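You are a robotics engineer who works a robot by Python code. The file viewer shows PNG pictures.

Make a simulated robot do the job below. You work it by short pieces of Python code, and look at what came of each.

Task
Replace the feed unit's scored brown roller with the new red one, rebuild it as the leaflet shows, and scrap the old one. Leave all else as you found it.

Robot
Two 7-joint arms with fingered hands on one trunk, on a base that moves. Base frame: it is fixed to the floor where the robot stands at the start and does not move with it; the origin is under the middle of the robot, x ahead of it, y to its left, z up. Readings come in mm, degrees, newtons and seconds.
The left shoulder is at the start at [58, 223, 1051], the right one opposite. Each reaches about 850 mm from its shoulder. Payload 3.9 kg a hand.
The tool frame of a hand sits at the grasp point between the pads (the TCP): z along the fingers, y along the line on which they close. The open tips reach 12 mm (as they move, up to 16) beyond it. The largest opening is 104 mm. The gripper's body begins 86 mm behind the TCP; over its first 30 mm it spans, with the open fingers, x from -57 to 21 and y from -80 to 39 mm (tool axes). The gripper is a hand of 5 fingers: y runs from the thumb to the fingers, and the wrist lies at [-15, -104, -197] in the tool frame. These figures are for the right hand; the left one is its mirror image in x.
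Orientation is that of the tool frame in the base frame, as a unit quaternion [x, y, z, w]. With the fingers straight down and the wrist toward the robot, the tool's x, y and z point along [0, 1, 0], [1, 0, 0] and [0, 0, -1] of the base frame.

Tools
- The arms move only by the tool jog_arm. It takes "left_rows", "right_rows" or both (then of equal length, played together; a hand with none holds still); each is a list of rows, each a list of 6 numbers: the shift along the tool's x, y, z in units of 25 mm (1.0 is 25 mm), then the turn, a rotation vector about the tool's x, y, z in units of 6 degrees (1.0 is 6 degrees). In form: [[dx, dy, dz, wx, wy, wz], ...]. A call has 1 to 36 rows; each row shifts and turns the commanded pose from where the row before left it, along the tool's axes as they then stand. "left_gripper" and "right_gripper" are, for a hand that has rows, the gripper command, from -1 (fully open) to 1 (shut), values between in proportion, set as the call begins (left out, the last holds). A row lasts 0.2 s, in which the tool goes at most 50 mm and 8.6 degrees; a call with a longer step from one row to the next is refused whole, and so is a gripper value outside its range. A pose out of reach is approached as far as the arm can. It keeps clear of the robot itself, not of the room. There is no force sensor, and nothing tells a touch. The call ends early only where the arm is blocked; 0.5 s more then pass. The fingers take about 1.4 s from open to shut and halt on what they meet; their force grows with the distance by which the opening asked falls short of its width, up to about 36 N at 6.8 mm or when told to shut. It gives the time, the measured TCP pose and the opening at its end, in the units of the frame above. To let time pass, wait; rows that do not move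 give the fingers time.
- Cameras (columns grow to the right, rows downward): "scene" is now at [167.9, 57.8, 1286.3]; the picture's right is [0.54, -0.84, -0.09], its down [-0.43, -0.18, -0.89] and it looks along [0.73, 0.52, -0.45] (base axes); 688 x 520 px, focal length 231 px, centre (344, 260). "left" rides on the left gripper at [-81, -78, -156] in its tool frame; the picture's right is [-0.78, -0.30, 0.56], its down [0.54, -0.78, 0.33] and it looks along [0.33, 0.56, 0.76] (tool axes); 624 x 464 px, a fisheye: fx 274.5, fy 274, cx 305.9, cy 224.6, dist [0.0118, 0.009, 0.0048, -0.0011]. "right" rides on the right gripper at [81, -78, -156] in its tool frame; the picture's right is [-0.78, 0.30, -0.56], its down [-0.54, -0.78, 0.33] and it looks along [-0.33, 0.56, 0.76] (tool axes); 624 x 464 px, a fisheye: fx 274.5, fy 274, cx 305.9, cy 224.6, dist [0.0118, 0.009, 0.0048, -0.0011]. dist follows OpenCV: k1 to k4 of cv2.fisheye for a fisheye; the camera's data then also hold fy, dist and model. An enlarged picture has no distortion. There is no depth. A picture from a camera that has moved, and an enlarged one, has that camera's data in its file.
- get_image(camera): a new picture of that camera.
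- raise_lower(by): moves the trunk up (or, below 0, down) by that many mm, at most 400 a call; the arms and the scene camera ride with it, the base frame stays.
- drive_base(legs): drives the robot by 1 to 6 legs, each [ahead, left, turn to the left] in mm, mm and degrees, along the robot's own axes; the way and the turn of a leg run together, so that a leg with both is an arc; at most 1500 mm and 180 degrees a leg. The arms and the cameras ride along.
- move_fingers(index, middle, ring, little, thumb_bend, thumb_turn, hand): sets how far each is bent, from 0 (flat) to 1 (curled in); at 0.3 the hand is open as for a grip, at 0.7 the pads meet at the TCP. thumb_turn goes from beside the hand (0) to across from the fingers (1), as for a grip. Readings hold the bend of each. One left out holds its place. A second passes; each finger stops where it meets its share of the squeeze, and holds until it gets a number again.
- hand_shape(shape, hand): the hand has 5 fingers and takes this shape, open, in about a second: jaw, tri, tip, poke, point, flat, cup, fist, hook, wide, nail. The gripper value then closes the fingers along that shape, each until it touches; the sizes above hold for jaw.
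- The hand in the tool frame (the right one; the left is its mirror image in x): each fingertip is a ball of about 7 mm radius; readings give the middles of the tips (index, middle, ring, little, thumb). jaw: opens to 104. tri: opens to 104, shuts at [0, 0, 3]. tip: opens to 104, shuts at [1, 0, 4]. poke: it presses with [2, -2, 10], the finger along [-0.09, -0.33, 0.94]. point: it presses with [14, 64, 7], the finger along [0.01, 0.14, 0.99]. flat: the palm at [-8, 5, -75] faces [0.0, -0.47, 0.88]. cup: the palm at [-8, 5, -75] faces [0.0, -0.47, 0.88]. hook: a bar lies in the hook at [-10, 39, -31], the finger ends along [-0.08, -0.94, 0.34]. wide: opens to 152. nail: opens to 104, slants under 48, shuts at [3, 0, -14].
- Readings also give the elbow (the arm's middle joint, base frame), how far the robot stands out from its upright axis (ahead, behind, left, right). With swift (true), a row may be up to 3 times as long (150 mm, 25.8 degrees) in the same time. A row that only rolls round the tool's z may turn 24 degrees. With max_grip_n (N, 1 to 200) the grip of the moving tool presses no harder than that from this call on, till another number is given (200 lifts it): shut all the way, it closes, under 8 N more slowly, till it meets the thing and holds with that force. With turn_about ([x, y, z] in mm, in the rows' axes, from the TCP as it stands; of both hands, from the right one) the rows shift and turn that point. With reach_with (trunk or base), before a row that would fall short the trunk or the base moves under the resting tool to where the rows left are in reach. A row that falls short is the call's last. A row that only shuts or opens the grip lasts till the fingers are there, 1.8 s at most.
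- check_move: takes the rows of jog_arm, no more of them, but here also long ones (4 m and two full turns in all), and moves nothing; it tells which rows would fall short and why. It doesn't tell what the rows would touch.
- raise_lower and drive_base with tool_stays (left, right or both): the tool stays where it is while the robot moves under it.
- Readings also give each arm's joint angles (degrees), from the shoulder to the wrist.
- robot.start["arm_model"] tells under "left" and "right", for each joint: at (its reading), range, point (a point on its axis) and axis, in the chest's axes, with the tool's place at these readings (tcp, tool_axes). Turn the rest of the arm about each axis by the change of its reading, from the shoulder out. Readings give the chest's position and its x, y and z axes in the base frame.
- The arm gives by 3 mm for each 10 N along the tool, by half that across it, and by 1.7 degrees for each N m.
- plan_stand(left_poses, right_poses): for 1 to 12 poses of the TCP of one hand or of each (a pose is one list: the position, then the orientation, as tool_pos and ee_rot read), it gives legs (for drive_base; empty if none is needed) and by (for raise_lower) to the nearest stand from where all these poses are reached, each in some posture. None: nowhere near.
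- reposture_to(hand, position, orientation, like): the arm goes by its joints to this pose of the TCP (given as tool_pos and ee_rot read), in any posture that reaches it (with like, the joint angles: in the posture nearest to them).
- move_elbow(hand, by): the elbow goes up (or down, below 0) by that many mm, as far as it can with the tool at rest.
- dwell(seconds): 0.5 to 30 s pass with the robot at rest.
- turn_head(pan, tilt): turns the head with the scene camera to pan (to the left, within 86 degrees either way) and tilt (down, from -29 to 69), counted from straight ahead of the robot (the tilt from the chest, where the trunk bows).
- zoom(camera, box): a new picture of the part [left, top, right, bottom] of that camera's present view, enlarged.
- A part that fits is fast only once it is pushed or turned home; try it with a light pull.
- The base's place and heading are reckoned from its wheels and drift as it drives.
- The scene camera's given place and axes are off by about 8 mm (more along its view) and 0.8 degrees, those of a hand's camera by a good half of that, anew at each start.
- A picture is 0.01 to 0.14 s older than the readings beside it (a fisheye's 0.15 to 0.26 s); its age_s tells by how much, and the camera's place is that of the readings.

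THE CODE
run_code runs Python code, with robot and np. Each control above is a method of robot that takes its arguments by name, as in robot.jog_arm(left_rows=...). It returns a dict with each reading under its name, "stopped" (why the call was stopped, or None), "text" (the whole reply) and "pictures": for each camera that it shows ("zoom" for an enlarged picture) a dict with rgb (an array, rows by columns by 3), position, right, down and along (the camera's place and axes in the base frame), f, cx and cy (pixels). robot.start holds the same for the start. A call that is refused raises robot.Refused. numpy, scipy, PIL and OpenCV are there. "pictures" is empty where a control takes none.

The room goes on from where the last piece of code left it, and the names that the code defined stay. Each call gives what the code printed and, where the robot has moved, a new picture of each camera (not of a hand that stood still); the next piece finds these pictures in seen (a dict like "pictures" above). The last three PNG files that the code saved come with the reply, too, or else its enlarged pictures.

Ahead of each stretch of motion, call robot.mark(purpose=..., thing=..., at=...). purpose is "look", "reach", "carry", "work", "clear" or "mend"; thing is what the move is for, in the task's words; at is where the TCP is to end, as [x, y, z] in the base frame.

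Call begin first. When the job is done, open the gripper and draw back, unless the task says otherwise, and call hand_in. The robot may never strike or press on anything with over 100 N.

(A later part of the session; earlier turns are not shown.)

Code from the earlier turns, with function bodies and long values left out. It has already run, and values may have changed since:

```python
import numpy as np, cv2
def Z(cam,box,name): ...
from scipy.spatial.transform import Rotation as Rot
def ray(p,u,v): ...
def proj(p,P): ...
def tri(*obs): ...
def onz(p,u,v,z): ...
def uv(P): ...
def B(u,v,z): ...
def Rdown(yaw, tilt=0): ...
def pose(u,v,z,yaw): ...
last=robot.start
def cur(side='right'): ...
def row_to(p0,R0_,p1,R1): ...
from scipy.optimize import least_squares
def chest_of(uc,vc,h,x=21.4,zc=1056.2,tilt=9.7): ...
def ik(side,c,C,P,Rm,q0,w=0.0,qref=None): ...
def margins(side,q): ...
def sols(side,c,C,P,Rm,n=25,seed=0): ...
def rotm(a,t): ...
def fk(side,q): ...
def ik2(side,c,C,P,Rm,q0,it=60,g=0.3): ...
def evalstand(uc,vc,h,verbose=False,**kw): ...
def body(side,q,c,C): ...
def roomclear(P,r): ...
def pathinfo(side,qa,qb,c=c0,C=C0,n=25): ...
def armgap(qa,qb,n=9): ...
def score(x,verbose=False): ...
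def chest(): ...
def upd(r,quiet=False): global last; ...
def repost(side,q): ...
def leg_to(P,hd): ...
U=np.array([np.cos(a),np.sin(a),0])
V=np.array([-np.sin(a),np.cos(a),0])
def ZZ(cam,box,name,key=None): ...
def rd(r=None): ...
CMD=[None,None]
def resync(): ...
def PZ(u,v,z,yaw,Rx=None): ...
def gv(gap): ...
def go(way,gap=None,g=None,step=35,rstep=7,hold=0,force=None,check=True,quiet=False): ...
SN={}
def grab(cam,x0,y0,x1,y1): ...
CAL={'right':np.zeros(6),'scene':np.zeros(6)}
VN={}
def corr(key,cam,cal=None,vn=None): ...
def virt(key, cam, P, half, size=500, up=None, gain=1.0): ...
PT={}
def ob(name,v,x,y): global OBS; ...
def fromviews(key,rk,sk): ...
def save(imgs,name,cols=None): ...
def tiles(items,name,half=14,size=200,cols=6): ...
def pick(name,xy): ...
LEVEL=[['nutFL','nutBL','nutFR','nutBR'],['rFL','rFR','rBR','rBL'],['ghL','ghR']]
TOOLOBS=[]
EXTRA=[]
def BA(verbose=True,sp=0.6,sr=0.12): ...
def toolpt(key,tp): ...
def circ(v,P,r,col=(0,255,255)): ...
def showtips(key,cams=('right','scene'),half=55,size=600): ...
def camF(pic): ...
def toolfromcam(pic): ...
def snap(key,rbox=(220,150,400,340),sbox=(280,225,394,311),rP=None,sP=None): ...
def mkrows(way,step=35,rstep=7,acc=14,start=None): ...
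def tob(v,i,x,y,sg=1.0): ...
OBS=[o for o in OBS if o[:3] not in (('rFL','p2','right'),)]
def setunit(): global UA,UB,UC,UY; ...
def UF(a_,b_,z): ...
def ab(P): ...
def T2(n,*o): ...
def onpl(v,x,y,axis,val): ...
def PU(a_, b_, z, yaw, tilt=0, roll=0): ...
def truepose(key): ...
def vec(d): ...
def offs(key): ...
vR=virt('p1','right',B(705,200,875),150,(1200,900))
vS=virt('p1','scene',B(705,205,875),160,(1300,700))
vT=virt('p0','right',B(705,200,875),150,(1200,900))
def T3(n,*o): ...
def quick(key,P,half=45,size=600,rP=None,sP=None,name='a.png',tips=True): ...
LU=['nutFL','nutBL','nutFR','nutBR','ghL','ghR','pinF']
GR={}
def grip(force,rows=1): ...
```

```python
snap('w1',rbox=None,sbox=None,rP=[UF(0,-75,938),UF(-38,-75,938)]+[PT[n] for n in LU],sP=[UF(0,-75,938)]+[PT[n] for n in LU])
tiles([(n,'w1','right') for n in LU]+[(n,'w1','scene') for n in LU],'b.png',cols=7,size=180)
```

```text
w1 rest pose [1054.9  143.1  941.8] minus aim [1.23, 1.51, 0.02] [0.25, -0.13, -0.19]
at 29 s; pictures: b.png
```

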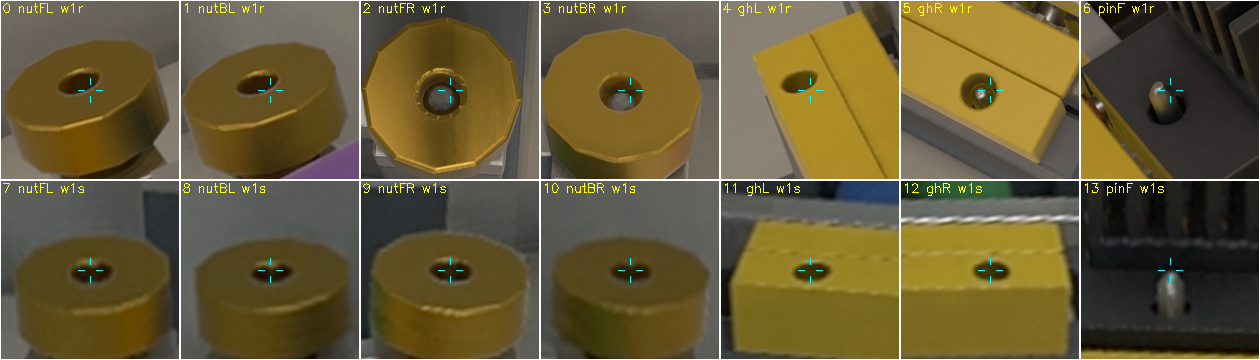

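```python
pick('b.png',[(78,82),(257,83),(441,93),(620,91),(799,82),(978,91),(1158,84),(90,270),(271,271),(451,269),(630,271),(811,272),(992,271),(1171,271)])
BA(verbose=False,sp=1.0,sr=0.18);setunit();print(CAL);[offs(k) for k in ('p2','w0','w1')]
print({k:np.round(v,2).tolist() for k,v in VN.items()})
```

```text
unit centre [1055.8  216.8    0. ] yaw -2.65
{'right': array([ 1.1,  2.4, -3.3,  0.3, -0.1, -0. ]), 'scene': array([-1.5, -1.4, -5. , -0. , -0.5,  0.6])}
p2 true [ -7.5 -77.  988.7] true-aim [-1.22, 0.21, -1.34] rot [-0.15, 0.21, -0.44]
w0 true [  3.1 -75.1 944.1] true-aim [1.8, 0.11, 2.32] rot [0.19, -0.01, -0.13]
w1 true [  3.  -74.7 941.1] true-aim [1.76, 0.59, -0.68] rot [0.21, -0.12, -0.23]
{('p0', 'right'): [-0.16, -0.93, 0.6, 0.1, -0.21, 0.08], ('p0', 'scene'): [-0.26, -0.18, -0.24, 0.02, -0.02, -0.0], ('p1', 'right'): [0.98, 1.59, -2.66, -0.01, 0.03, 0.05], ('p1', 'scene'): [0.07, 0.24, -0.3, 0.02, 0.0, 0.02], ('p2', 'right'): [-1.81, -0.42, -0.03, -0.27, 0.01, -0.32], ('p2', 'scene'): [0.13, -0.11, 0.68, 0.01, 0.05, 0.01], ('w0', 'right'): [-0.13, 0.68, 2.82, 0.0, 0.04, 0.14], ('w1', 'right'): [0.9, -0.72, -0.7, -0.04, -0.02, -0.03], ('w1', 'scene'): [-0.0, 0.1, -0.03, 0.01, 0.0, -0.01]}
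at 29 s; pictures: none, as the robot has not moved
```

```python
import inspect
VS={('p0','right'):2.5,('p1','right'):3,('p2','right'):2.5,('w0','right'):3}
def BA(verbose=False,sp=0.9,sr=0.15):
    names=sorted({o[0] for o in OBS});vk=sorted({(o[1],o[2]) for o in OBS}|{(o[0],o[1]) for o in TOOLOBS})
    x0=np.r_[CAL['right'],CAL['scene'],np.concatenate([PT[n] for n in names]),np.concatenate([VN.get(k,np.zeros(6)) for k in vk])]
    P0={n:PT[n].copy() for n in names}
    def un(x):
        cal={'right':x[:6],'scene':x[6:12]};P={n:x[12+3*i:15+3*i] for i,n in enumerate(names)};b=12+3*len(names)
        return cal,P,{k:x[b+6*i:b+6*i+6] for i,k in enumerate(vk)}
    ni=np.array([names.index(o[0]) for o in OBS]);vi=np.array([vk.index((o[1],o[2])) for o in OBS]);D=np.array([o[3] for o in OBS])
    def f(x,det=False):
        cal,P,vn=un(x);cl=[corr(*k,cal,vn) for k in vk];cc=dict(zip(vk,cl))
        O=np.array([c[0] for c in cl])[vi];Rc=np.array([c[1] for c in cl])[vi];w=x[12:12+3*len(names)].reshape(-1,3)[ni]-O
        e=np.cross(np.einsum('nij,nj->ni',Rc,D),w);res=[(e/(0.12+0.00035*np.linalg.norm(w,axis=1))[:,None]).ravel()]
        if det:return [(o[0],o[1],o[2],d) for o,d in zip(OBS,np.linalg.norm(e,axis=1))]
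        for key,cam,d,tp,sg in TOOLOBS:
            o,Rc=cc[(key,cam)];p,Rm=SN[key]['tool'];X=p+Rm@tp;n=vn.get((key,'right'))
            if n is not None:X=p+Rot.from_rotvec(np.radians(n[3:])).apply(Rm@tp)+n[:3]
            res.append(np.cross(Rc@d,X-o)/sg)
        res+= [cal['right'][:3]/3,cal['right'][3:]/0.35,cal['scene'][:3]/np.array([5,5,8]),cal['scene'][3:]/0.6]
        for k in vk:
            s_=VS.get(k,sp if k[1]=='right' else 0.6);res+=[vn[k][:3]/s_,vn[k][3:]/(sr*(1.6 if k in VS else 1)*(1 if k[1]=='right' else .6))]
        for g in LEVEL:
            g=[n for n in g if n in P]
            if len(g)>1:zz=np.array([P[n][2] for n in g]);res.append((zz-zz.mean())/0.15)
        for fn in EXTRA:res.append(np.atleast_1d(fn(P)))
        for n in names:res.append((P[n]-P0[n])/100)
        return np.concatenate(res)
    s=least_squares(f,x0,loss='soft_l1',f_scale=2,max_nfev=25)
    cal,P,vn=un(s.x);CAL.update({k:v.copy() for k,v in cal.items()});PT.update({k:v.copy() for k,v in P.items()});VN.update({k:v.copy() for k,v in vn.items()})
    print('cost',round(s.cost,1),'right',np.round(CAL['right'],2).tolist(),'scene',np.round(CAL['scene'],2).tolist(),'worst',[(a_,b_,c_[0],round(float(d),2)) for a_,b_,c_,d in sorted(f(s.x,True),key=lambda t:-t[3])[:3]])
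    setunit()
    if verbose:
        for n in names:print(' ',n,uv(PT[n]),ab(PT[n]))
BA(True);[offs(k) for k in ('w1',)]
print('leaflet BL',uv(onz(seen['scene'],500,367,853)))
c,C=chest();q,e=ik2('right',c,C,*PZ(722,248,895,90),last['right_joint angles']);print(q,uv(C@fk('right',q)[2][3]+c))
```

```text
cost 16.4 right [1.04, 2.47, -3.09, 0.31, -0.11, -0.09] scene [-0.88, -1.53, -3.79, -0.0, -0.62, 0.61] worst [('rBR', 'p1', 'r', 0.32), ('rBR', 'p2', 'r', 0.3), ('rFR', 'p2', 's', 0.29)]
unit centre [1055.1  217.2    0. ] yaw -2.57
  ghL [999.4 331.2 915.1] [-60.8 111.3 915.1]
  ghR [989.4 108.6 915.1] [ -60.8 -111.4  915.1]
  nutBL [1099.3  359.6  926.3] [ 37.8 144.2 926.3]
  nutBR [1086.5   71.5  926.2] [  37.9 -144.2  926.2]
  nutFL [1023.8  363.   926.2] [-37.8 144.3 926.2]
  nutFR [1010.8   74.8  926.3] [ -37.9 -144.3  926.3]
  pinF [1017.4  218.8  924.6] [-37.7  -0.2 924.6]
  rBL [917.1 344.  855.6] [-143.6  120.5  855.6]
  rBR [916.8  69.8 855.6] [-131.5 -153.5  855.6]
  rFL [659.3 343.9 855.6] [-401.1  108.8  855.6]
  rFR [659.3  70.3 855.5] [-388.8 -164.5  855.5]
w1 true [  3.2 -74.4 941.6] true-aim [1.33, 1.2, -0.23] rot [0.22, -0.12, -0.21]
leaflet BL [ 766.8 -184.8  853. ]
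[ 54.7  89.2 -35.6 133.7  93.5 -60.6   4.5] [ 738.  -156.6 1050.3]
at 29 s; pictures: none, as the robot has not moved
```

```python
def setrack():
    global RC,RA,RB,RY
    n=np.array([PT[k] for k in ('rFL','rBL','rFR','rBR')]);RC=n.mean(0);RC[2]=0
    RB=(n[0]+n[1]-n[2]-n[3]);RB[2]=0;RB/=np.linalg.norm(RB);RA=np.cross(RB,[0,0,1.]);RY=np.degrees(np.arctan2(RA@V,RA@U))
    RC=RC-69.7*RA;print('rack (between rails)',uv(RC),round(RY,2))
setrack()
def RK(a_,b_,z):return RC+RA*a_+RB*b_+np.array([0,0,z])
def rk(P):return np.array([(P-RC)@RA,(P-RC)@RB,P[2]])
def PR_(a_,b_,z,yaw,tilt=0,roll=0):return (RK(a_,b_,z),Rdown(yaw+RY)@Rot.from_euler('xy',[tilt,roll],degrees=True).as_matrix())
def up(dz,sp=None):
    w=(CMD[0]+np.array([0,0,dz]),CMD[1].copy());return w+(sp,) if sp else w
robot.mark(purpose='carry',thing='white spool',at=list(RK(3,40,879)))
r=go([up(15,8),up(40,25),PZ(900,190,975,89),PR_(3,40.5,935,90),PR_(3,40.5,904,90)+(20,)],hold=2)
LR=['rFL','rFR','rBL','rBR']
vs=quick('w2',RK(0,40,888),half=60,rP=[RK(-38,40,885),RK(38,40,885)]+[PT[n] for n in LR+LU],sP=[PT[n] for n in LR+LU])
tiles([(n,'w2','right') for n in LR+LU]+[(n,'w2','scene') for n in LR+['nutFL','nutFR']],'b.png',cols=6,size=200)
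```

```text
rack (between rails) [718.4 207.    0. ] -0.02
t 32.7 uvz [721.5 246.2 904.6] gap 9.1 q [ 62.  90. -41. 134.  96. -61.   4.] elbow [ 734. -156. 1056.]
 bend [0.66, 0.67, 1.0, 1.0, 0.65, 1.0] tips [[9.9, 10.1, 3.7], [-8.4, 10.4, 4.4], [-25.3, -4.6, -65.1], [-37.1, -5.5, -69.9], [-0.7, -13.2, 2.3]]
 err uvz [0.05, -1.31, 0.6] rot(u,v,z) [0.22, -0.04, 0.09]
w2 rest pose [721.5 247.9 903.6] minus aim [0.01, 0.33, -0.36] [0.15, -0.1, -0.17]
at 33 s; pictures: scene, right, a.png, b.png
```

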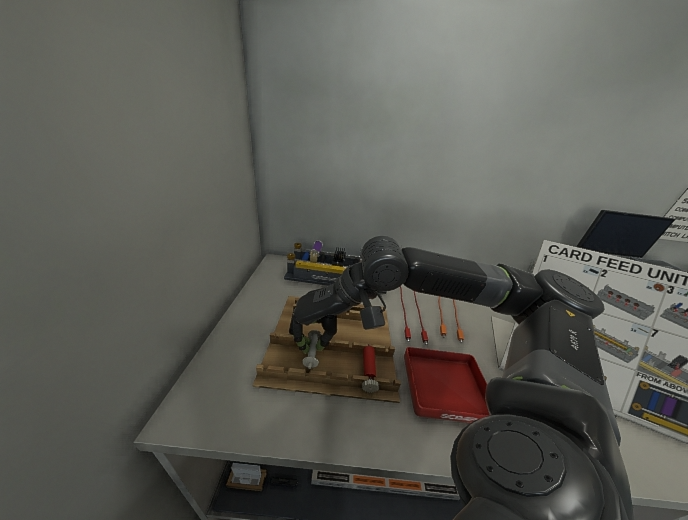

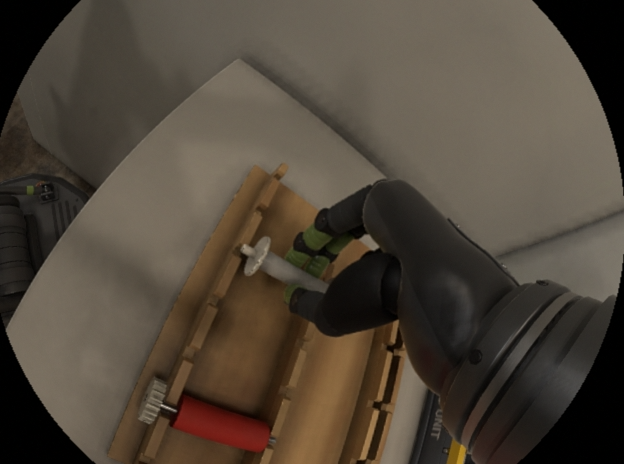

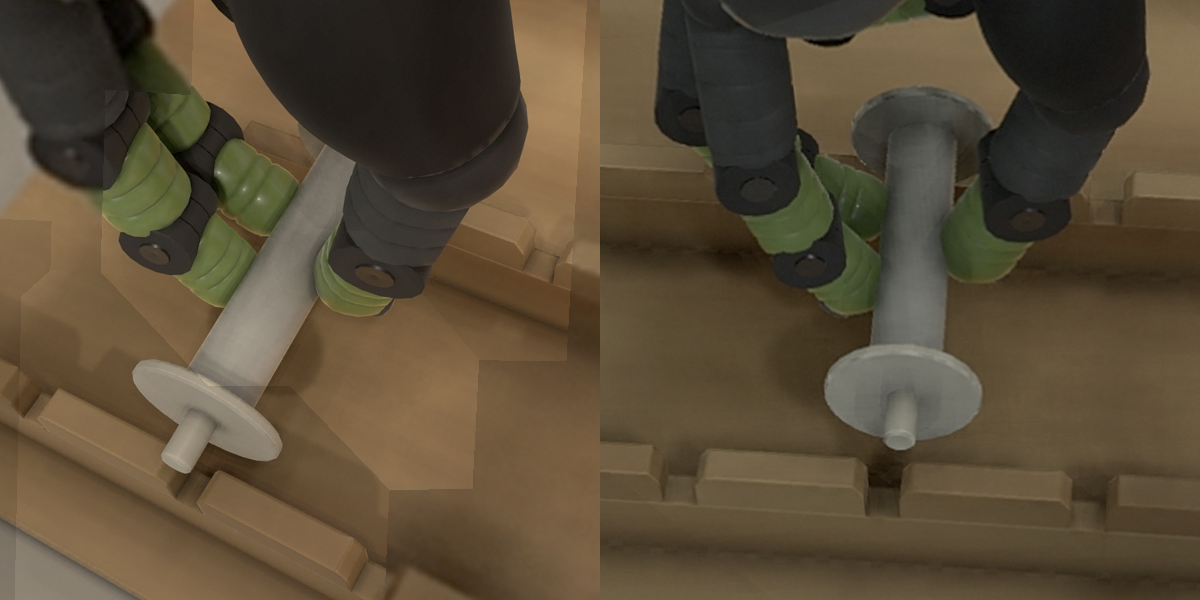

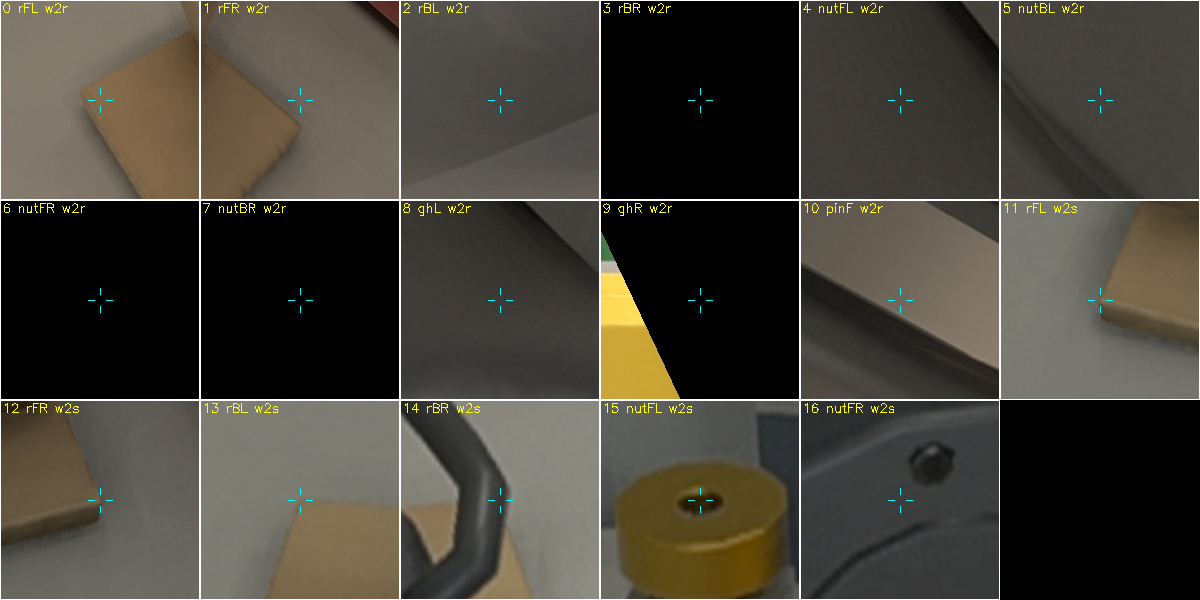

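```python
pick('b.png',[(81,92),(299,126),(1101,301),(99,502),(299,501),(700,501)])
PT.update(railFL=RK(-35,136,882.5),railBL=RK(41.2,136,882.5),railFR=RK(-35,-136,882.5),railBR=RK(41.2,-136,882.5),redB=RK(43.3,-80,876.3))
for k in (-3,-1,0,1):PT[f'nf{k}']=RK(-38.1,40*k,873.3);PT[f'nb{k}']=RK(38.1,40*k,873.3)
N2=['railFL','railFR','redB','nf-1','nf0','nb-1','nb0']
snap('w2',rbox=(100,150,330,464),sbox=(245,330,410,414),sP=[PT[n] for n in LR+['nutFL']])
tiles([(n,k,c) for k,c in (('w2','right'),('w2','scene'),('p1','right'),('p1','scene'),('p0','right')) for n in N2],'b.png',cols=7,size=180,half=11)
```

```text
w2 rest pose [721.5 247.9 903.6] minus aim [0.01, 0.33, -0.36] [0.15, -0.1, -0.17]
at 33 s; pictures: b.png
```

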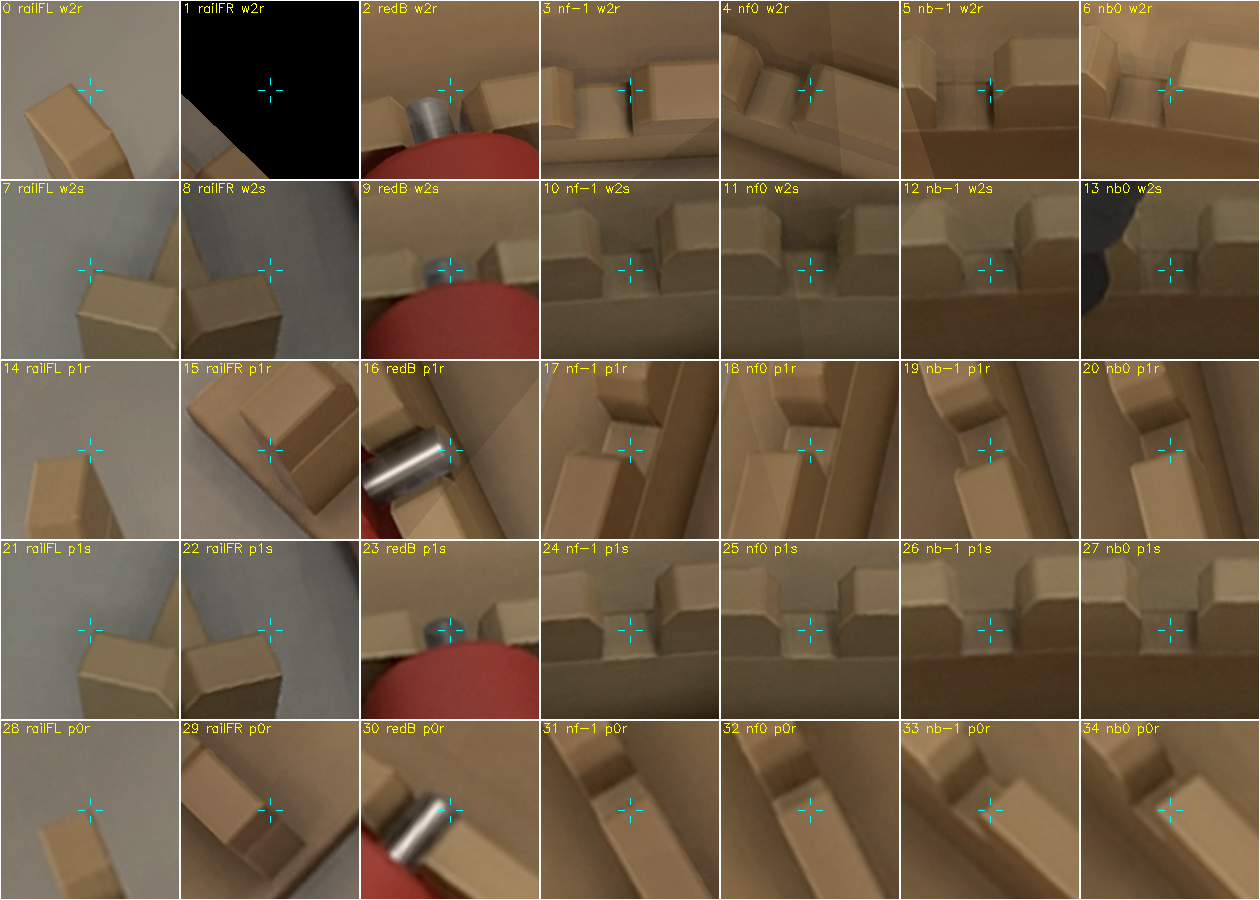

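```python
pick('b.png',[(72,84),(604,111),(774,96),(963,105),(1140,101),(90,274),(268,274),(628,272),(809,272),(988,272),(1168,272),(84,456),(630,451),(809,450),(989,449),(1169,449),(90,634),(268,635),(628,633),(808,633),(988,632),(1168,632),(86,814),(268,812)])
LEVEL.append(['nf-1','nf0','nb-1','nb0']);LEVEL.append(['railFL','railFR'])
BA();setrack();offs('w2');offs('w1')
for n in ['nf-1','nf0','nb-1','nb0','railFL','rFL']:print(n,rk(PT[n]))
print(rk(truepose('w2')[0]))
vs=[virt('w2',c,RK(0,40,895),60,600) for c in ('right','scene')]
def line(v,P,Q,col=(0,255,255)):
    a_,b_=proj(v,[P,Q]);cv2.line(v['rgb'],tuple((a_*8).astype(int).tolist()),tuple((b_*8).astype(int).tolist()),col,1,cv2.LINE_AA,3)
def ring(v,Pc,e1,e2,r,col=(0,255,255),n=48):
    t=np.linspace(0,2*np.pi,n+1);q=proj(v,Pc+r*(np.outer(np.cos(t),e1)+np.outer(np.sin(t),e2)))
    cv2.polylines(v['rgb'],[(q*8).astype(np.int32)],False,col,1,cv2.LINE_AA,3)
ZV=np.array([0,0,1.])
def drawspool(v,Pc,A_,body=7):
    B_=np.cross(ZV,A_);B_/=np.linalg.norm(B_);Z_=np.cross(A_,B_)
    for s in (-1,1):
        ring(v,Pc+A_*s*33,B_,Z_,15);ring(v,Pc+A_*s*42,B_,Z_,2.5,(255,0,255))
for v in vs:drawspool(v,RK(0,40,901),RA)
save(vs,'a.png')
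```

```text
cost 29.1 right [1.79, 2.1, -3.81, 0.28, -0.15, 0.08] scene [-4.17, -1.67, -7.6, -0.0, -0.42, 0.73] worst [('railFL', 'w2', 'r', 0.49), ('railFL', 'p1', 'r', 0.44), ('rBR', 'p1', 'r', 0.35)]
unit centre [1055.6  218.     0. ] yaw -2.81
rack (between rails) [717.3 209.2   0. ] -0.26
w2 true [-334.9   12.7  903.5] true-aim [0.27, -0.48, -0.51] rot [0.25, -0.14, -0.01]
w1 true [  3.2 -74.8 941.5] true-aim [1.42, 1.63, -0.26] rot [0.2, -0.11, -0.28]
nf-1 [-39.  -40.1 872.7]
nf0 [-39.    0.4 872.7]
nb-1 [ 37.8 -39.9 872.7]
nb0 [ 37.8   0.3 872.7]
railFL [-35.9 136.4 881.9]
rFL [-60.  137.6 855. ]
[  4.2  37.9 903.5]
at 33 s; pictures: a.png
```

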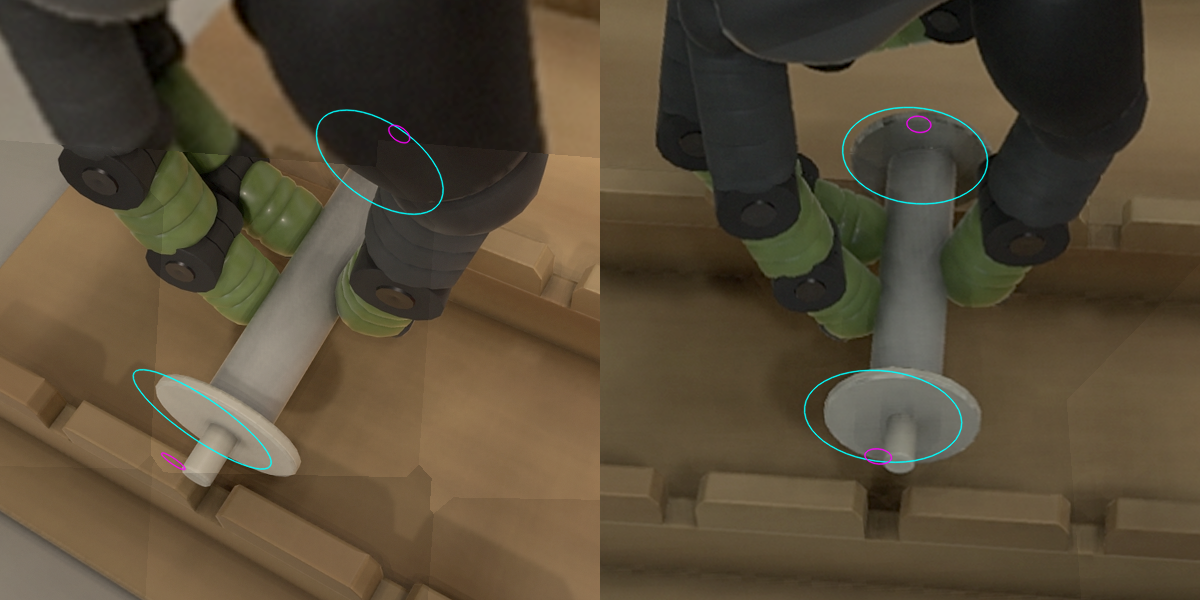

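```python
Xf,e=tri((vs[0],198,480),(vs[1],300,466));print('front axle end',rk(Xf),e)
Xg,e=tri((vs[0],225,428),(vs[1],302,418));print('front flange face',rk(Xg),e)
vs=[virt('w2',c,RK(0,40,901),50,700) for c in ('right','scene')]
def spoolaxis(yaw,pitch=0,A_=None,Y=None):
    A_=RA if A_ is None else A_;B_=np.cross(ZV,A_);y,p_=np.radians([yaw,pitch])
    return (A_*np.cos(y)+B_*np.sin(y))*np.cos(p_)+ZV*np.sin(p_)
ax=spoolaxis(2.2,0)
for v in vs:drawspool(v,Xf+ax*43,ax)
print(rk(Xf+ax*43))
save(vs,'a.png')
```

```text
front axle end [-41.8  35.7 897.5] [0.3 0.3]
front flange face [-31.4  36.4 898.6] [0.2 0.2]
[  1.1  37.3 897.5]
at 33 s; pictures: a.png
```

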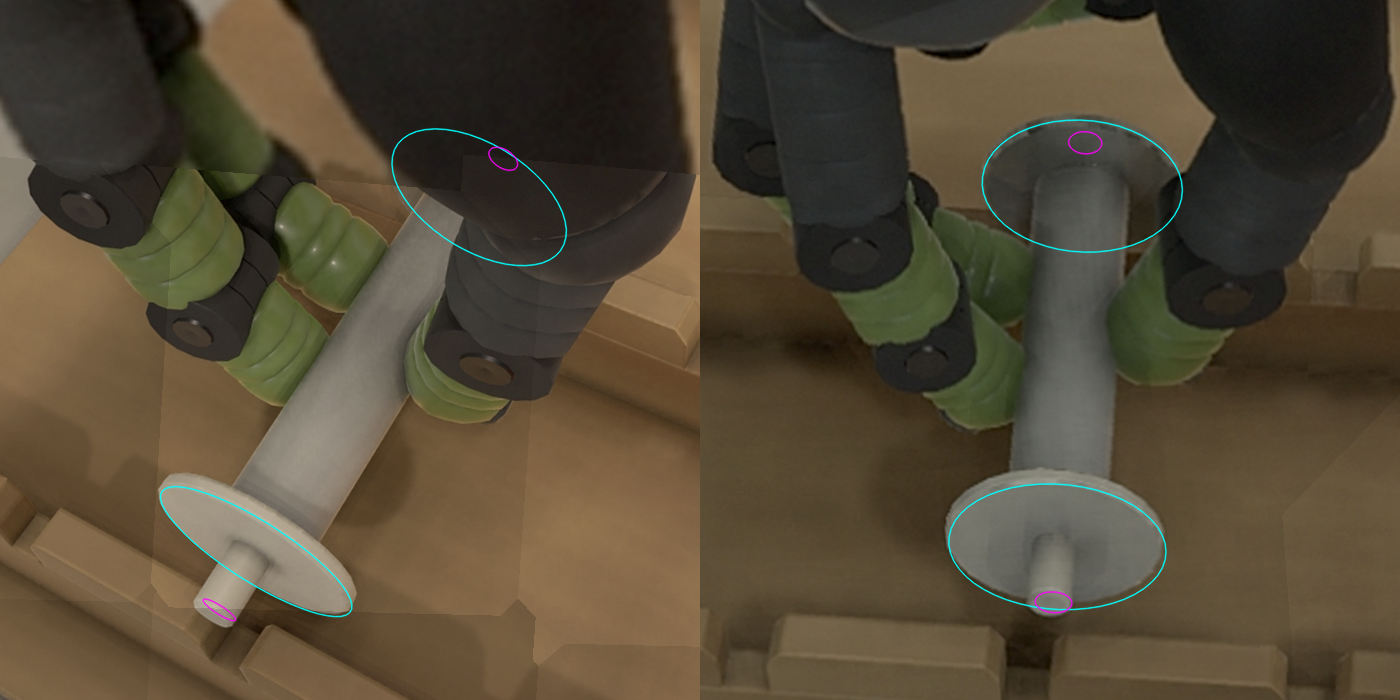

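```python
def rel(da=0,db=0,dz=0,yaw=0,ra=0,rb=0,sp=None,about=None,base=None,A_=None):
    # shift in unit/rack axes; turns about z, a, b axes
    A_=UA if A_ is None else A_;B_=np.cross(ZV,A_);p,Rm=base or (CMD[0],CMD[1])
    Rr=Rot.from_rotvec(np.radians(ZV*yaw+A_*ra+B_*rb)).as_matrix();piv=p if about is None else about
    w=(piv+Rr@(p-piv)+A_*da+B_*db+ZV*dz,Rr@Rm);return w+(sp,) if sp else w
def release(gap):
    r=upd(robot.jog_arm(right_rows=[[0.]*6],right_gripper=gv(gap)));rd();return r
r=go([rel(-1.6,3,-5,-2.2,A_=RA,sp=8),rel(-1.6,3,-22.3,-2.2,A_=RA,sp=7)],hold=1)
vs=quick('w3',RK(0,40,876),half=55,rP=[RK(-38,40,876)],sP=[])
```

```text
t 34.1 uvz [720.2 250.9 881.9] gap 9.2 q [ 59.  90. -43. 135.  90. -58.   8.] elbow [ 737. -153. 1053.]
 bend [0.67, 0.67, 1.0, 1.0, 0.65, 1.0] tips [[9.1, 9.4, 4.5], [-8.4, 10.4, 4.4], [-25.3, -4.6, -65.1], [-37.1, -5.5, -69.9], [-0.7, -13.2, 2.3]]
 err uvz [0.3, 0.34, 0.2] rot(u,v,z) [-0.27, -0.18, -0.04]
w3 rest pose [719.5 250.  882.8] minus aim [-0.35, -0.57, 1.1] [-0.2, -0.11, -0.17]
at 34 s; pictures: scene, right, a.png
```

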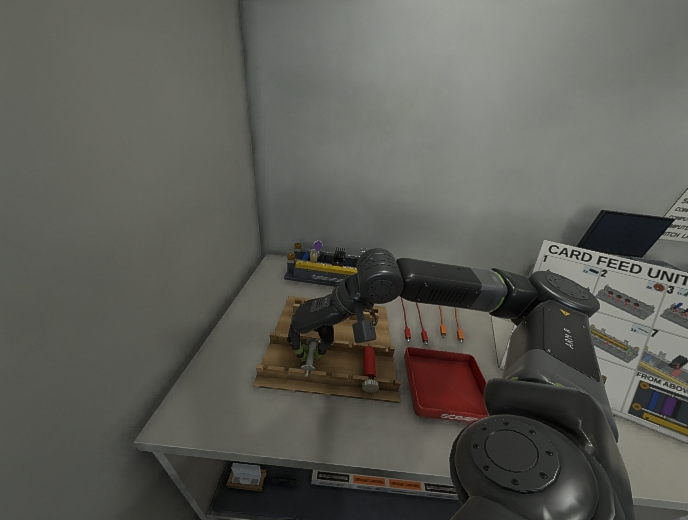

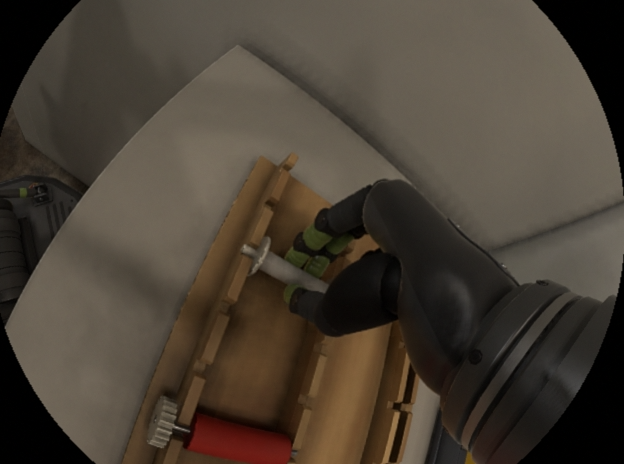

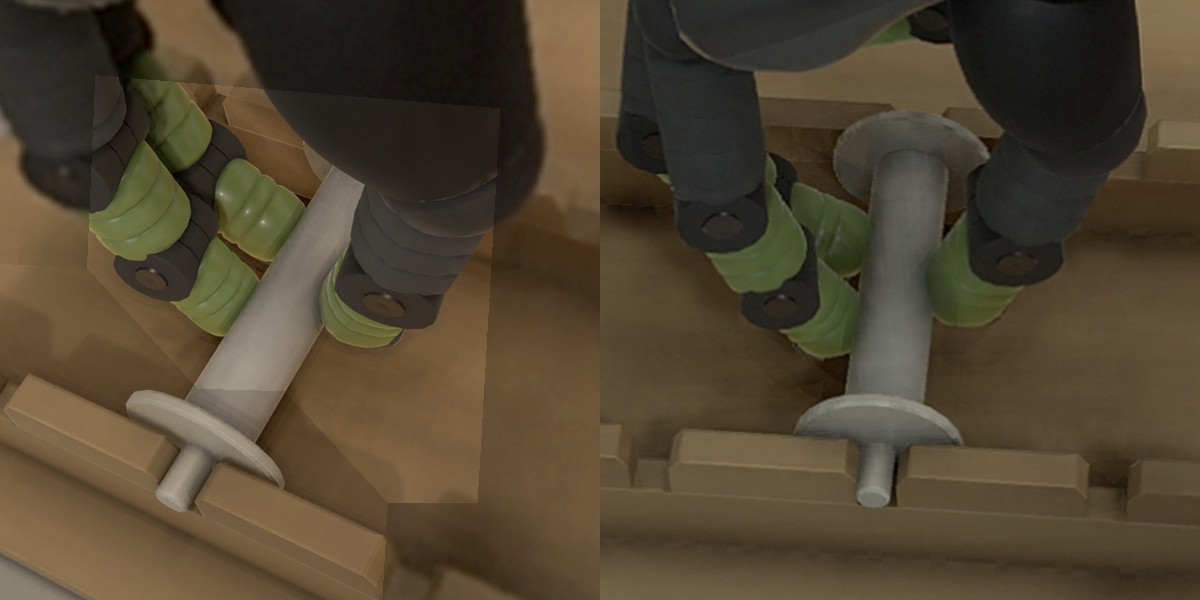

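```python
PK={'white':(CMD[0].copy(),CMD[1].copy())}
robot.mark(purpose='clear',thing='white spool',at=list(CMD[0]+[0,0,40]))
release(32)
robot.mark(purpose='reach',thing='purple spool',at=list(UF(0,75,942)))
r=go([up(22,20),up(55),PZ(900,270,985,88),PU(-1.2,74.6,985,88.3),PU(-1.2,74.6,942,88.3)+(16,)],gap=46,hold=2)
vs=quick('u0',UF(0,75,938),half=55,rP=[UF(-38,75,938)]+[PT[n] for n in LU],sP=[RK(0,40,876)])
tiles([(n,'u0','right') for n in LU],'b.png',cols=7,size=180)
```

```text
t 35.9 uvz [720.1 251.1 882.1] gap 33.1 q [ 59.  90. -43. 135.  90. -58.   8.] elbow [ 737. -153. 1053.]
 bend [0.58, 0.57, 0.96, 0.97, 0.57, 1.0] tips [[9.3, 23.2, 4.0], [-8.0, 23.2, 4.4], [-24.2, -5.9, -55.3], [-35.6, -7.2, -63.4], [0.4, -24.1, 3.2]]
t 40.6 uvz [1057.8  292.5  940.7] gap 45.0 q [ 95.  47. -42.  34.  80. -89. -53.] elbow [ 803.   67. 1046.]
 bend [0.53, 0.52, 0.95, 0.96, 0.55, 1.0] tips [[8.3, 29.5, 4.3], [-9.4, 30.1, 3.9], [-24.9, -6.4, -54.8], [-36.3, -8.2, -62.8], [-0.3, -31.2, 3.0]]
 err uvz [-0.22, -0.08, -1.3] rot(u,v,z) [0.03, 0.11, 0.04]
u0 rest pose [1058.5  291.3  940.5] minus aim [0.5, -1.27, -1.46] [-0.06, 0.19, -0.22]
at 41 s; pictures: scene, right, a.png, b.png
```

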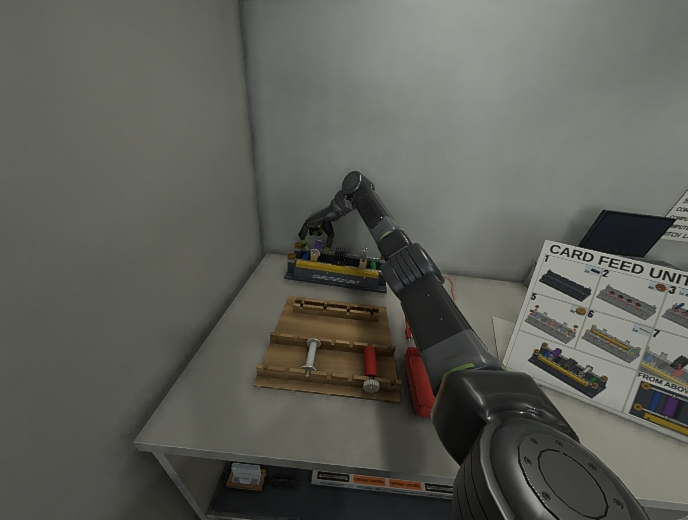

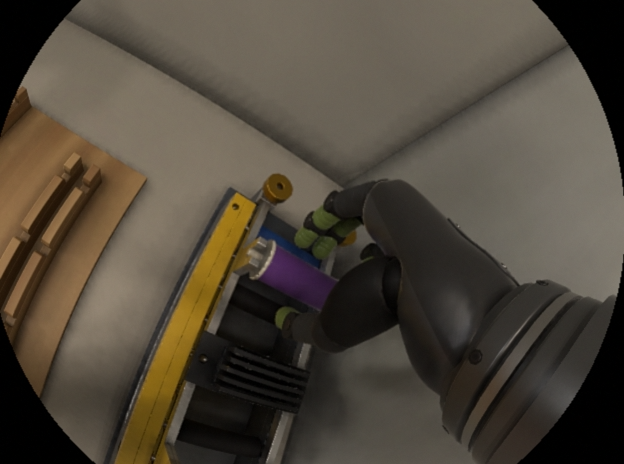

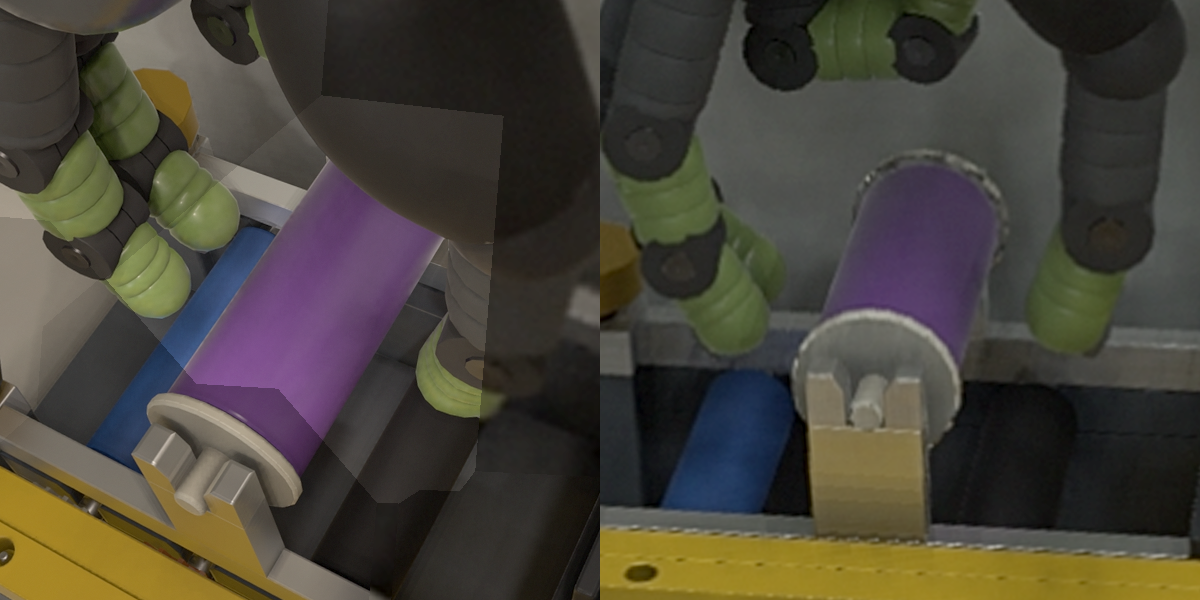

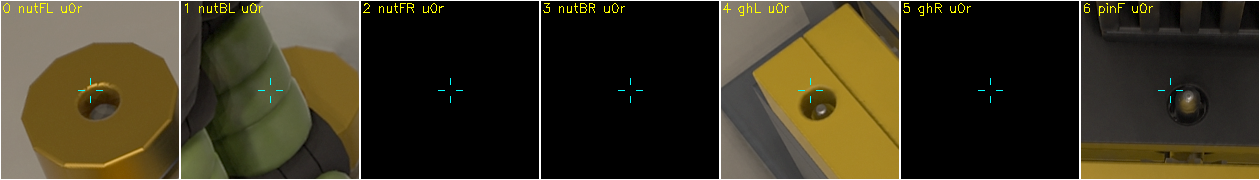

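```python
pick('b.png',[(98,101),(817,104),(1189,98)])
snap('u0',rbox=None,sbox=None,rP=[UF(0,75,938),PT['rBL'],PT['pinF'],UF(38,0,924.5)],sP=[UF(0,75,938)])
BA();offs('u0')
grip(10);GR['purple']=(CMD[0].copy(),CMD[1].copy())
robot.mark(purpose='carry',thing='purple spool',at=list(RK(0,120,879)))
r=go([up(15,8),up(40,25),PZ(900,310,975,88),PR_(0,120.5,935,88.2),PR_(0,120.5,902,88.2)+(20,)],hold=2)
PT['nf3']=RK(-39,120.5,872.7);PT['nb3']=RK(37.8,120.5,872.7);PT['nf2']=RK(-39,80.5,872.7);PT['nb2']=RK(37.8,80.5,872.7)
N3=['rFL','railFL','nf2','nb2','nf0','nb0']
vs=quick('u1',RK(0,120,897),half=55,rP=[RK(-38,120,890)]+[PT[n] for n in N3],sP=[PT[n] for n in N3])
tiles([(n,'u1',c) for c in ('right','scene') for n in N3],'b.png',cols=6,size=180,half=11)
```

```text
u0 rest pose [1058.5  291.3  940.5] minus aim [0.5, -1.27, -1.46] [-0.06, 0.19, -0.22]
cost 33.3 right [1.73, 2.41, -3.45, 0.29, -0.15, 0.13] scene [-4.37, -1.55, -6.11, -0.01, -0.33, 0.78] worst [('railFL', 'w2', 'r', 0.48), ('railFL', 'p1', 'r', 0.43), ('rBR', 'p1', 'r', 0.34)]
unit centre [1055.  217.    0.] yaw -2.92
u0 true [  0.2  76.2 940.5] true-aim [1.01, 0.54, -1.46] rot [-0.11, 0.18, -0.06]
t 42.2 uvz [1057.7  292.8  940.8] gap 22.8 q [ 95.  47. -42.  34.  80. -89. -53.] elbow [ 804.   70. 1045.]
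 bend [0.62, 0.62, 0.96, 0.97, 0.61, 1.0] tips [[9.3, 18.0, 4.0], [-9.5, 18.4, 4.0], [-25.5, -6.7, -56.6], [-36.5, -8.2, -63.1], [-0.2, -20.0, 2.7]]
t 46.6 uvz [718.3 330.4 902.8] gap 21.7 q [ 67.  66. -41. 127.  80. -77.  16.] elbow [783. -48. 987.]
 bend [0.62, 0.63, 1.0, 1.0, 0.61, 1.0] tips [[9.5, 16.7, 4.1], [-8.5, 17.4, 4.1], [-25.3, -5.1, -64.6], [-36.9, -5.9, -70.2], [-0.2, -20.0, 2.7]]
 err uvz [0.43, 0.69, 0.8] rot(u,v,z) [0.02, 0.11, -0.09]
u1 rest pose [716.5 329.3 903.3] minus aim [-1.3, -0.32, 1.29] [-0.05, 0.1, -0.29]
at 47 s; pictures: scene, right, a.png, b.png
```

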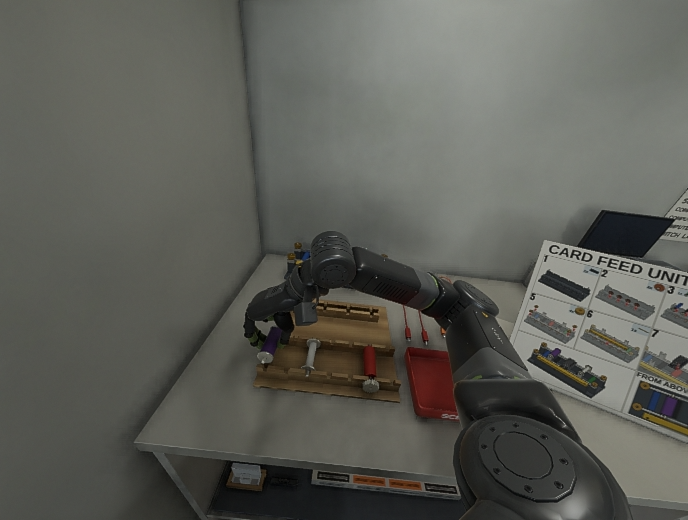

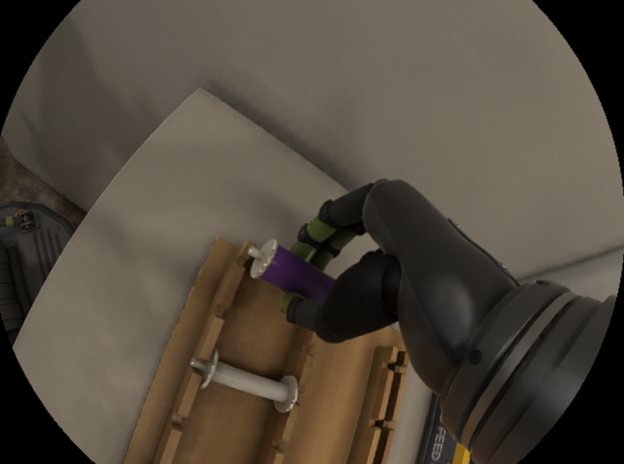

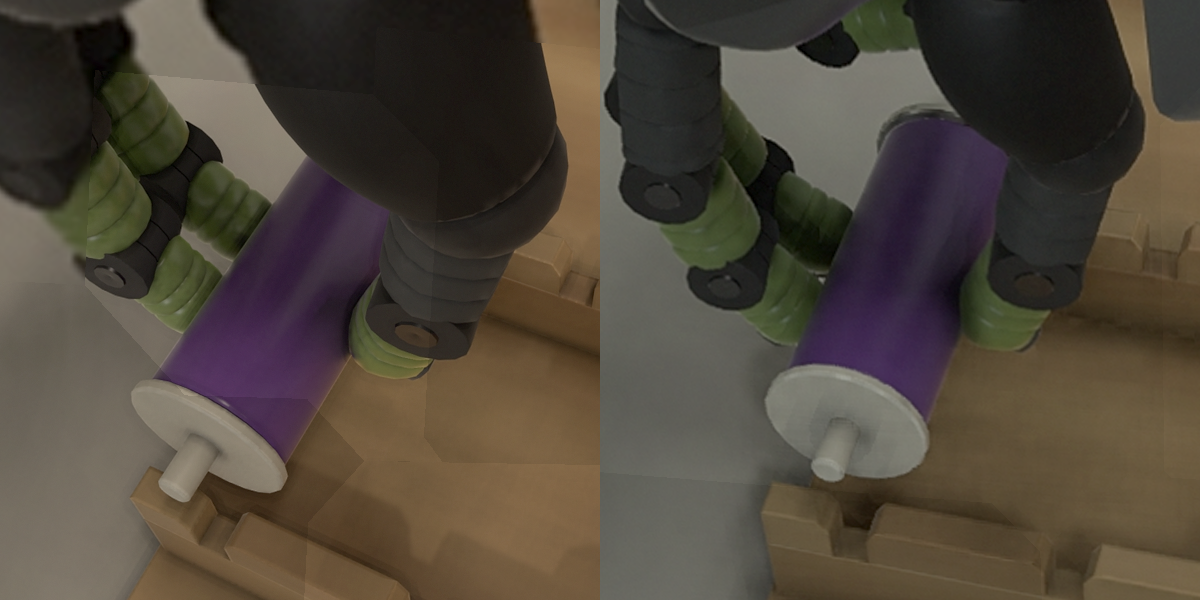

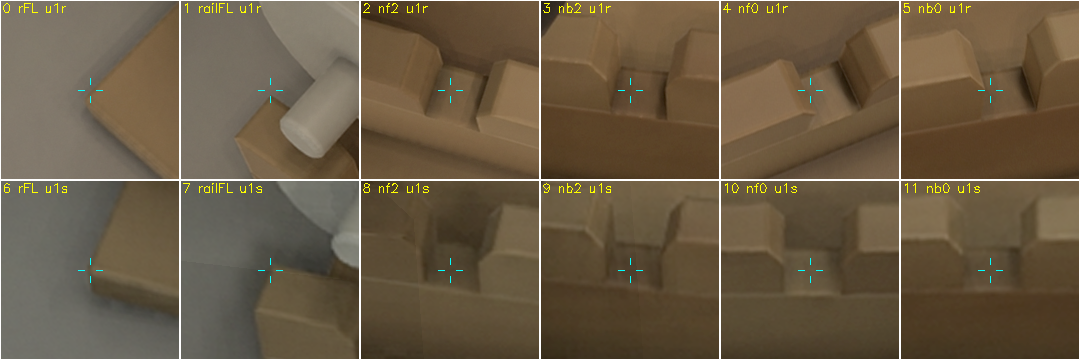

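```python
pick('b.png',[(88,101),(269,99),(455,96),(639,94),(819,96),(1001,95),(91,272),(270,272),(450,270),(631,269),(811,272),(991,270)])
LEVEL[-2]+=['nf2','nb2']
# keep the picks as rays before the calibration changes
ob('_ax',vs[0],174,491);ob('_ax',vs[1],227,469);ob('_fl',vs[0],205,450);ob('_fl',vs[1],245,428)
PT['_ax']=RK(-43,120,898);PT['_fl']=RK(-33,120,898)
BA();setrack();offs('u1');print(rk(PT['_ax']),rk(PT['_fl']),rk(truepose('u1')[0]),[rk(PT[n]) for n in ('nf2','nb2')])
def droptmp():
    global OBS
    OBS=[o for o in OBS if not o[0].startswith('_')]
droptmp()
vs=[virt('u1',c,RK(0,120,899),55,700) for c in ('right','scene')]
ax=spoolaxis(0,0)
for v in vs:drawspool(v,PT['_ax']+ax*43.5,ax)
save(vs,'a.png')
```

```text
cost 37.4 right [1.53, 2.28, -3.59, 0.3, -0.12, 0.04] scene [-3.44, -1.36, -6.64, -0.0, -0.4, 0.74] worst [('railFL', 'w2', 'r', 0.49), ('railFL', 'p1', 'r', 0.44), ('_fl', 'u1', 's', 0.42)]
unit centre [1054.9  217.     0. ] yaw -2.82
rack (between rails) [717.2 208.2   0. ] -0.27
u1 true [-343.    96.1  903.2] true-aim [-0.78, 0.12, 1.17] rot [-0.08, 0.12, -0.26]
[-42.5 121.2 900.9] [-34.3 120.  902. ] [ -0.7 121.6 903.2] [array([-39. ,  80.9, 872.9]), array([ 37.9,  80.8, 872.9])]
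at 47 s; pictures: a.png
```

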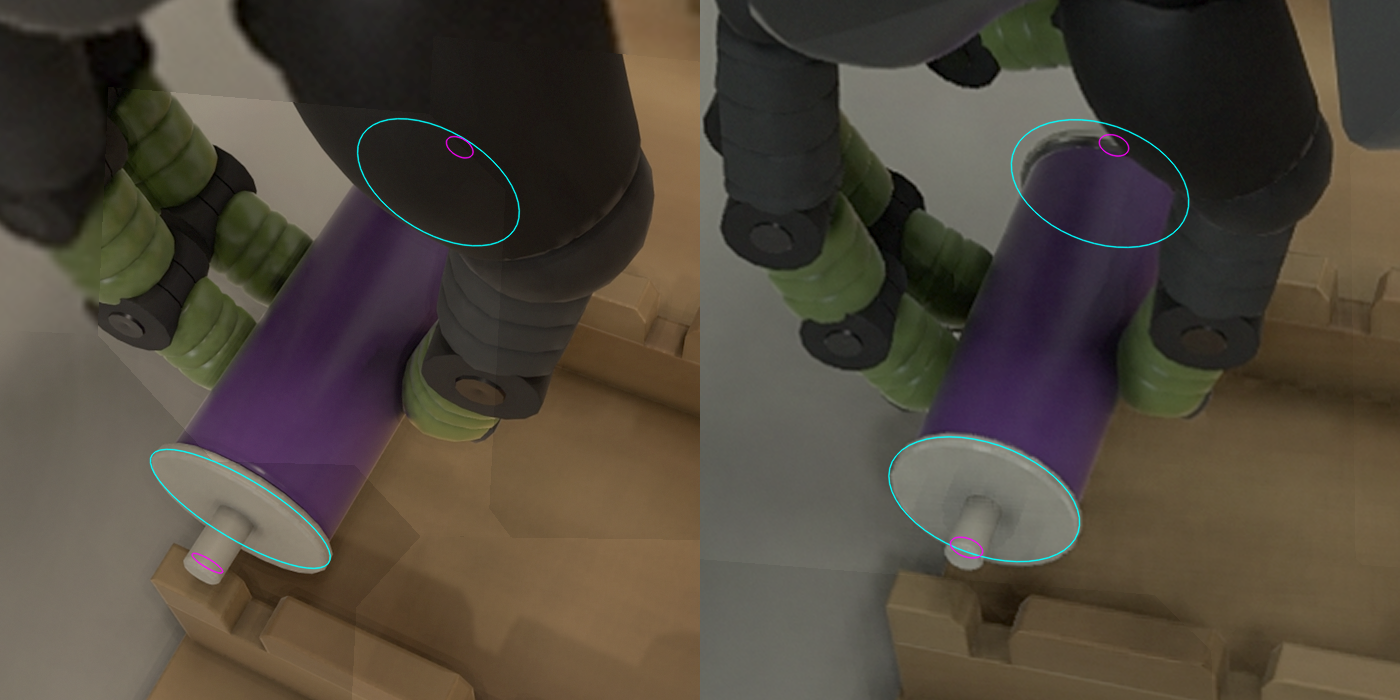

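```python
r=go([rel(-0.4,0.7,-5,1.1,A_=RA,sp=8),rel(-0.4,0.7,-24,1.1,A_=RA,sp=7)],hold=1)
vs=quick('u2',RK(0,120,876),half=55,rP=[RK(-38,120,876)],sP=[])
```

```text
t 47.8 uvz [717.7 329.7 878.7] gap 21.8 q [ 63.  67. -42. 127.  78. -73.  14.] elbow [777. -57. 980.]
 bend [0.62, 0.63, 1.0, 1.0, 0.61, 1.0] tips [[9.5, 16.7, 4.1], [-8.5, 17.4, 4.1], [-25.3, -5.1, -64.6], [-36.9, -5.9, -70.2], [-0.2, -20.0, 2.7]]
 err uvz [0.25, -0.64, 0.7] rot(u,v,z) [0.14, 0.09, -0.14]
u2 rest pose [717.4 329.5 878.6] minus aim [-0.06, -0.82, 0.59] [0.13, 0.12, -0.35]
at 48 s; pictures: scene, right, a.png
```

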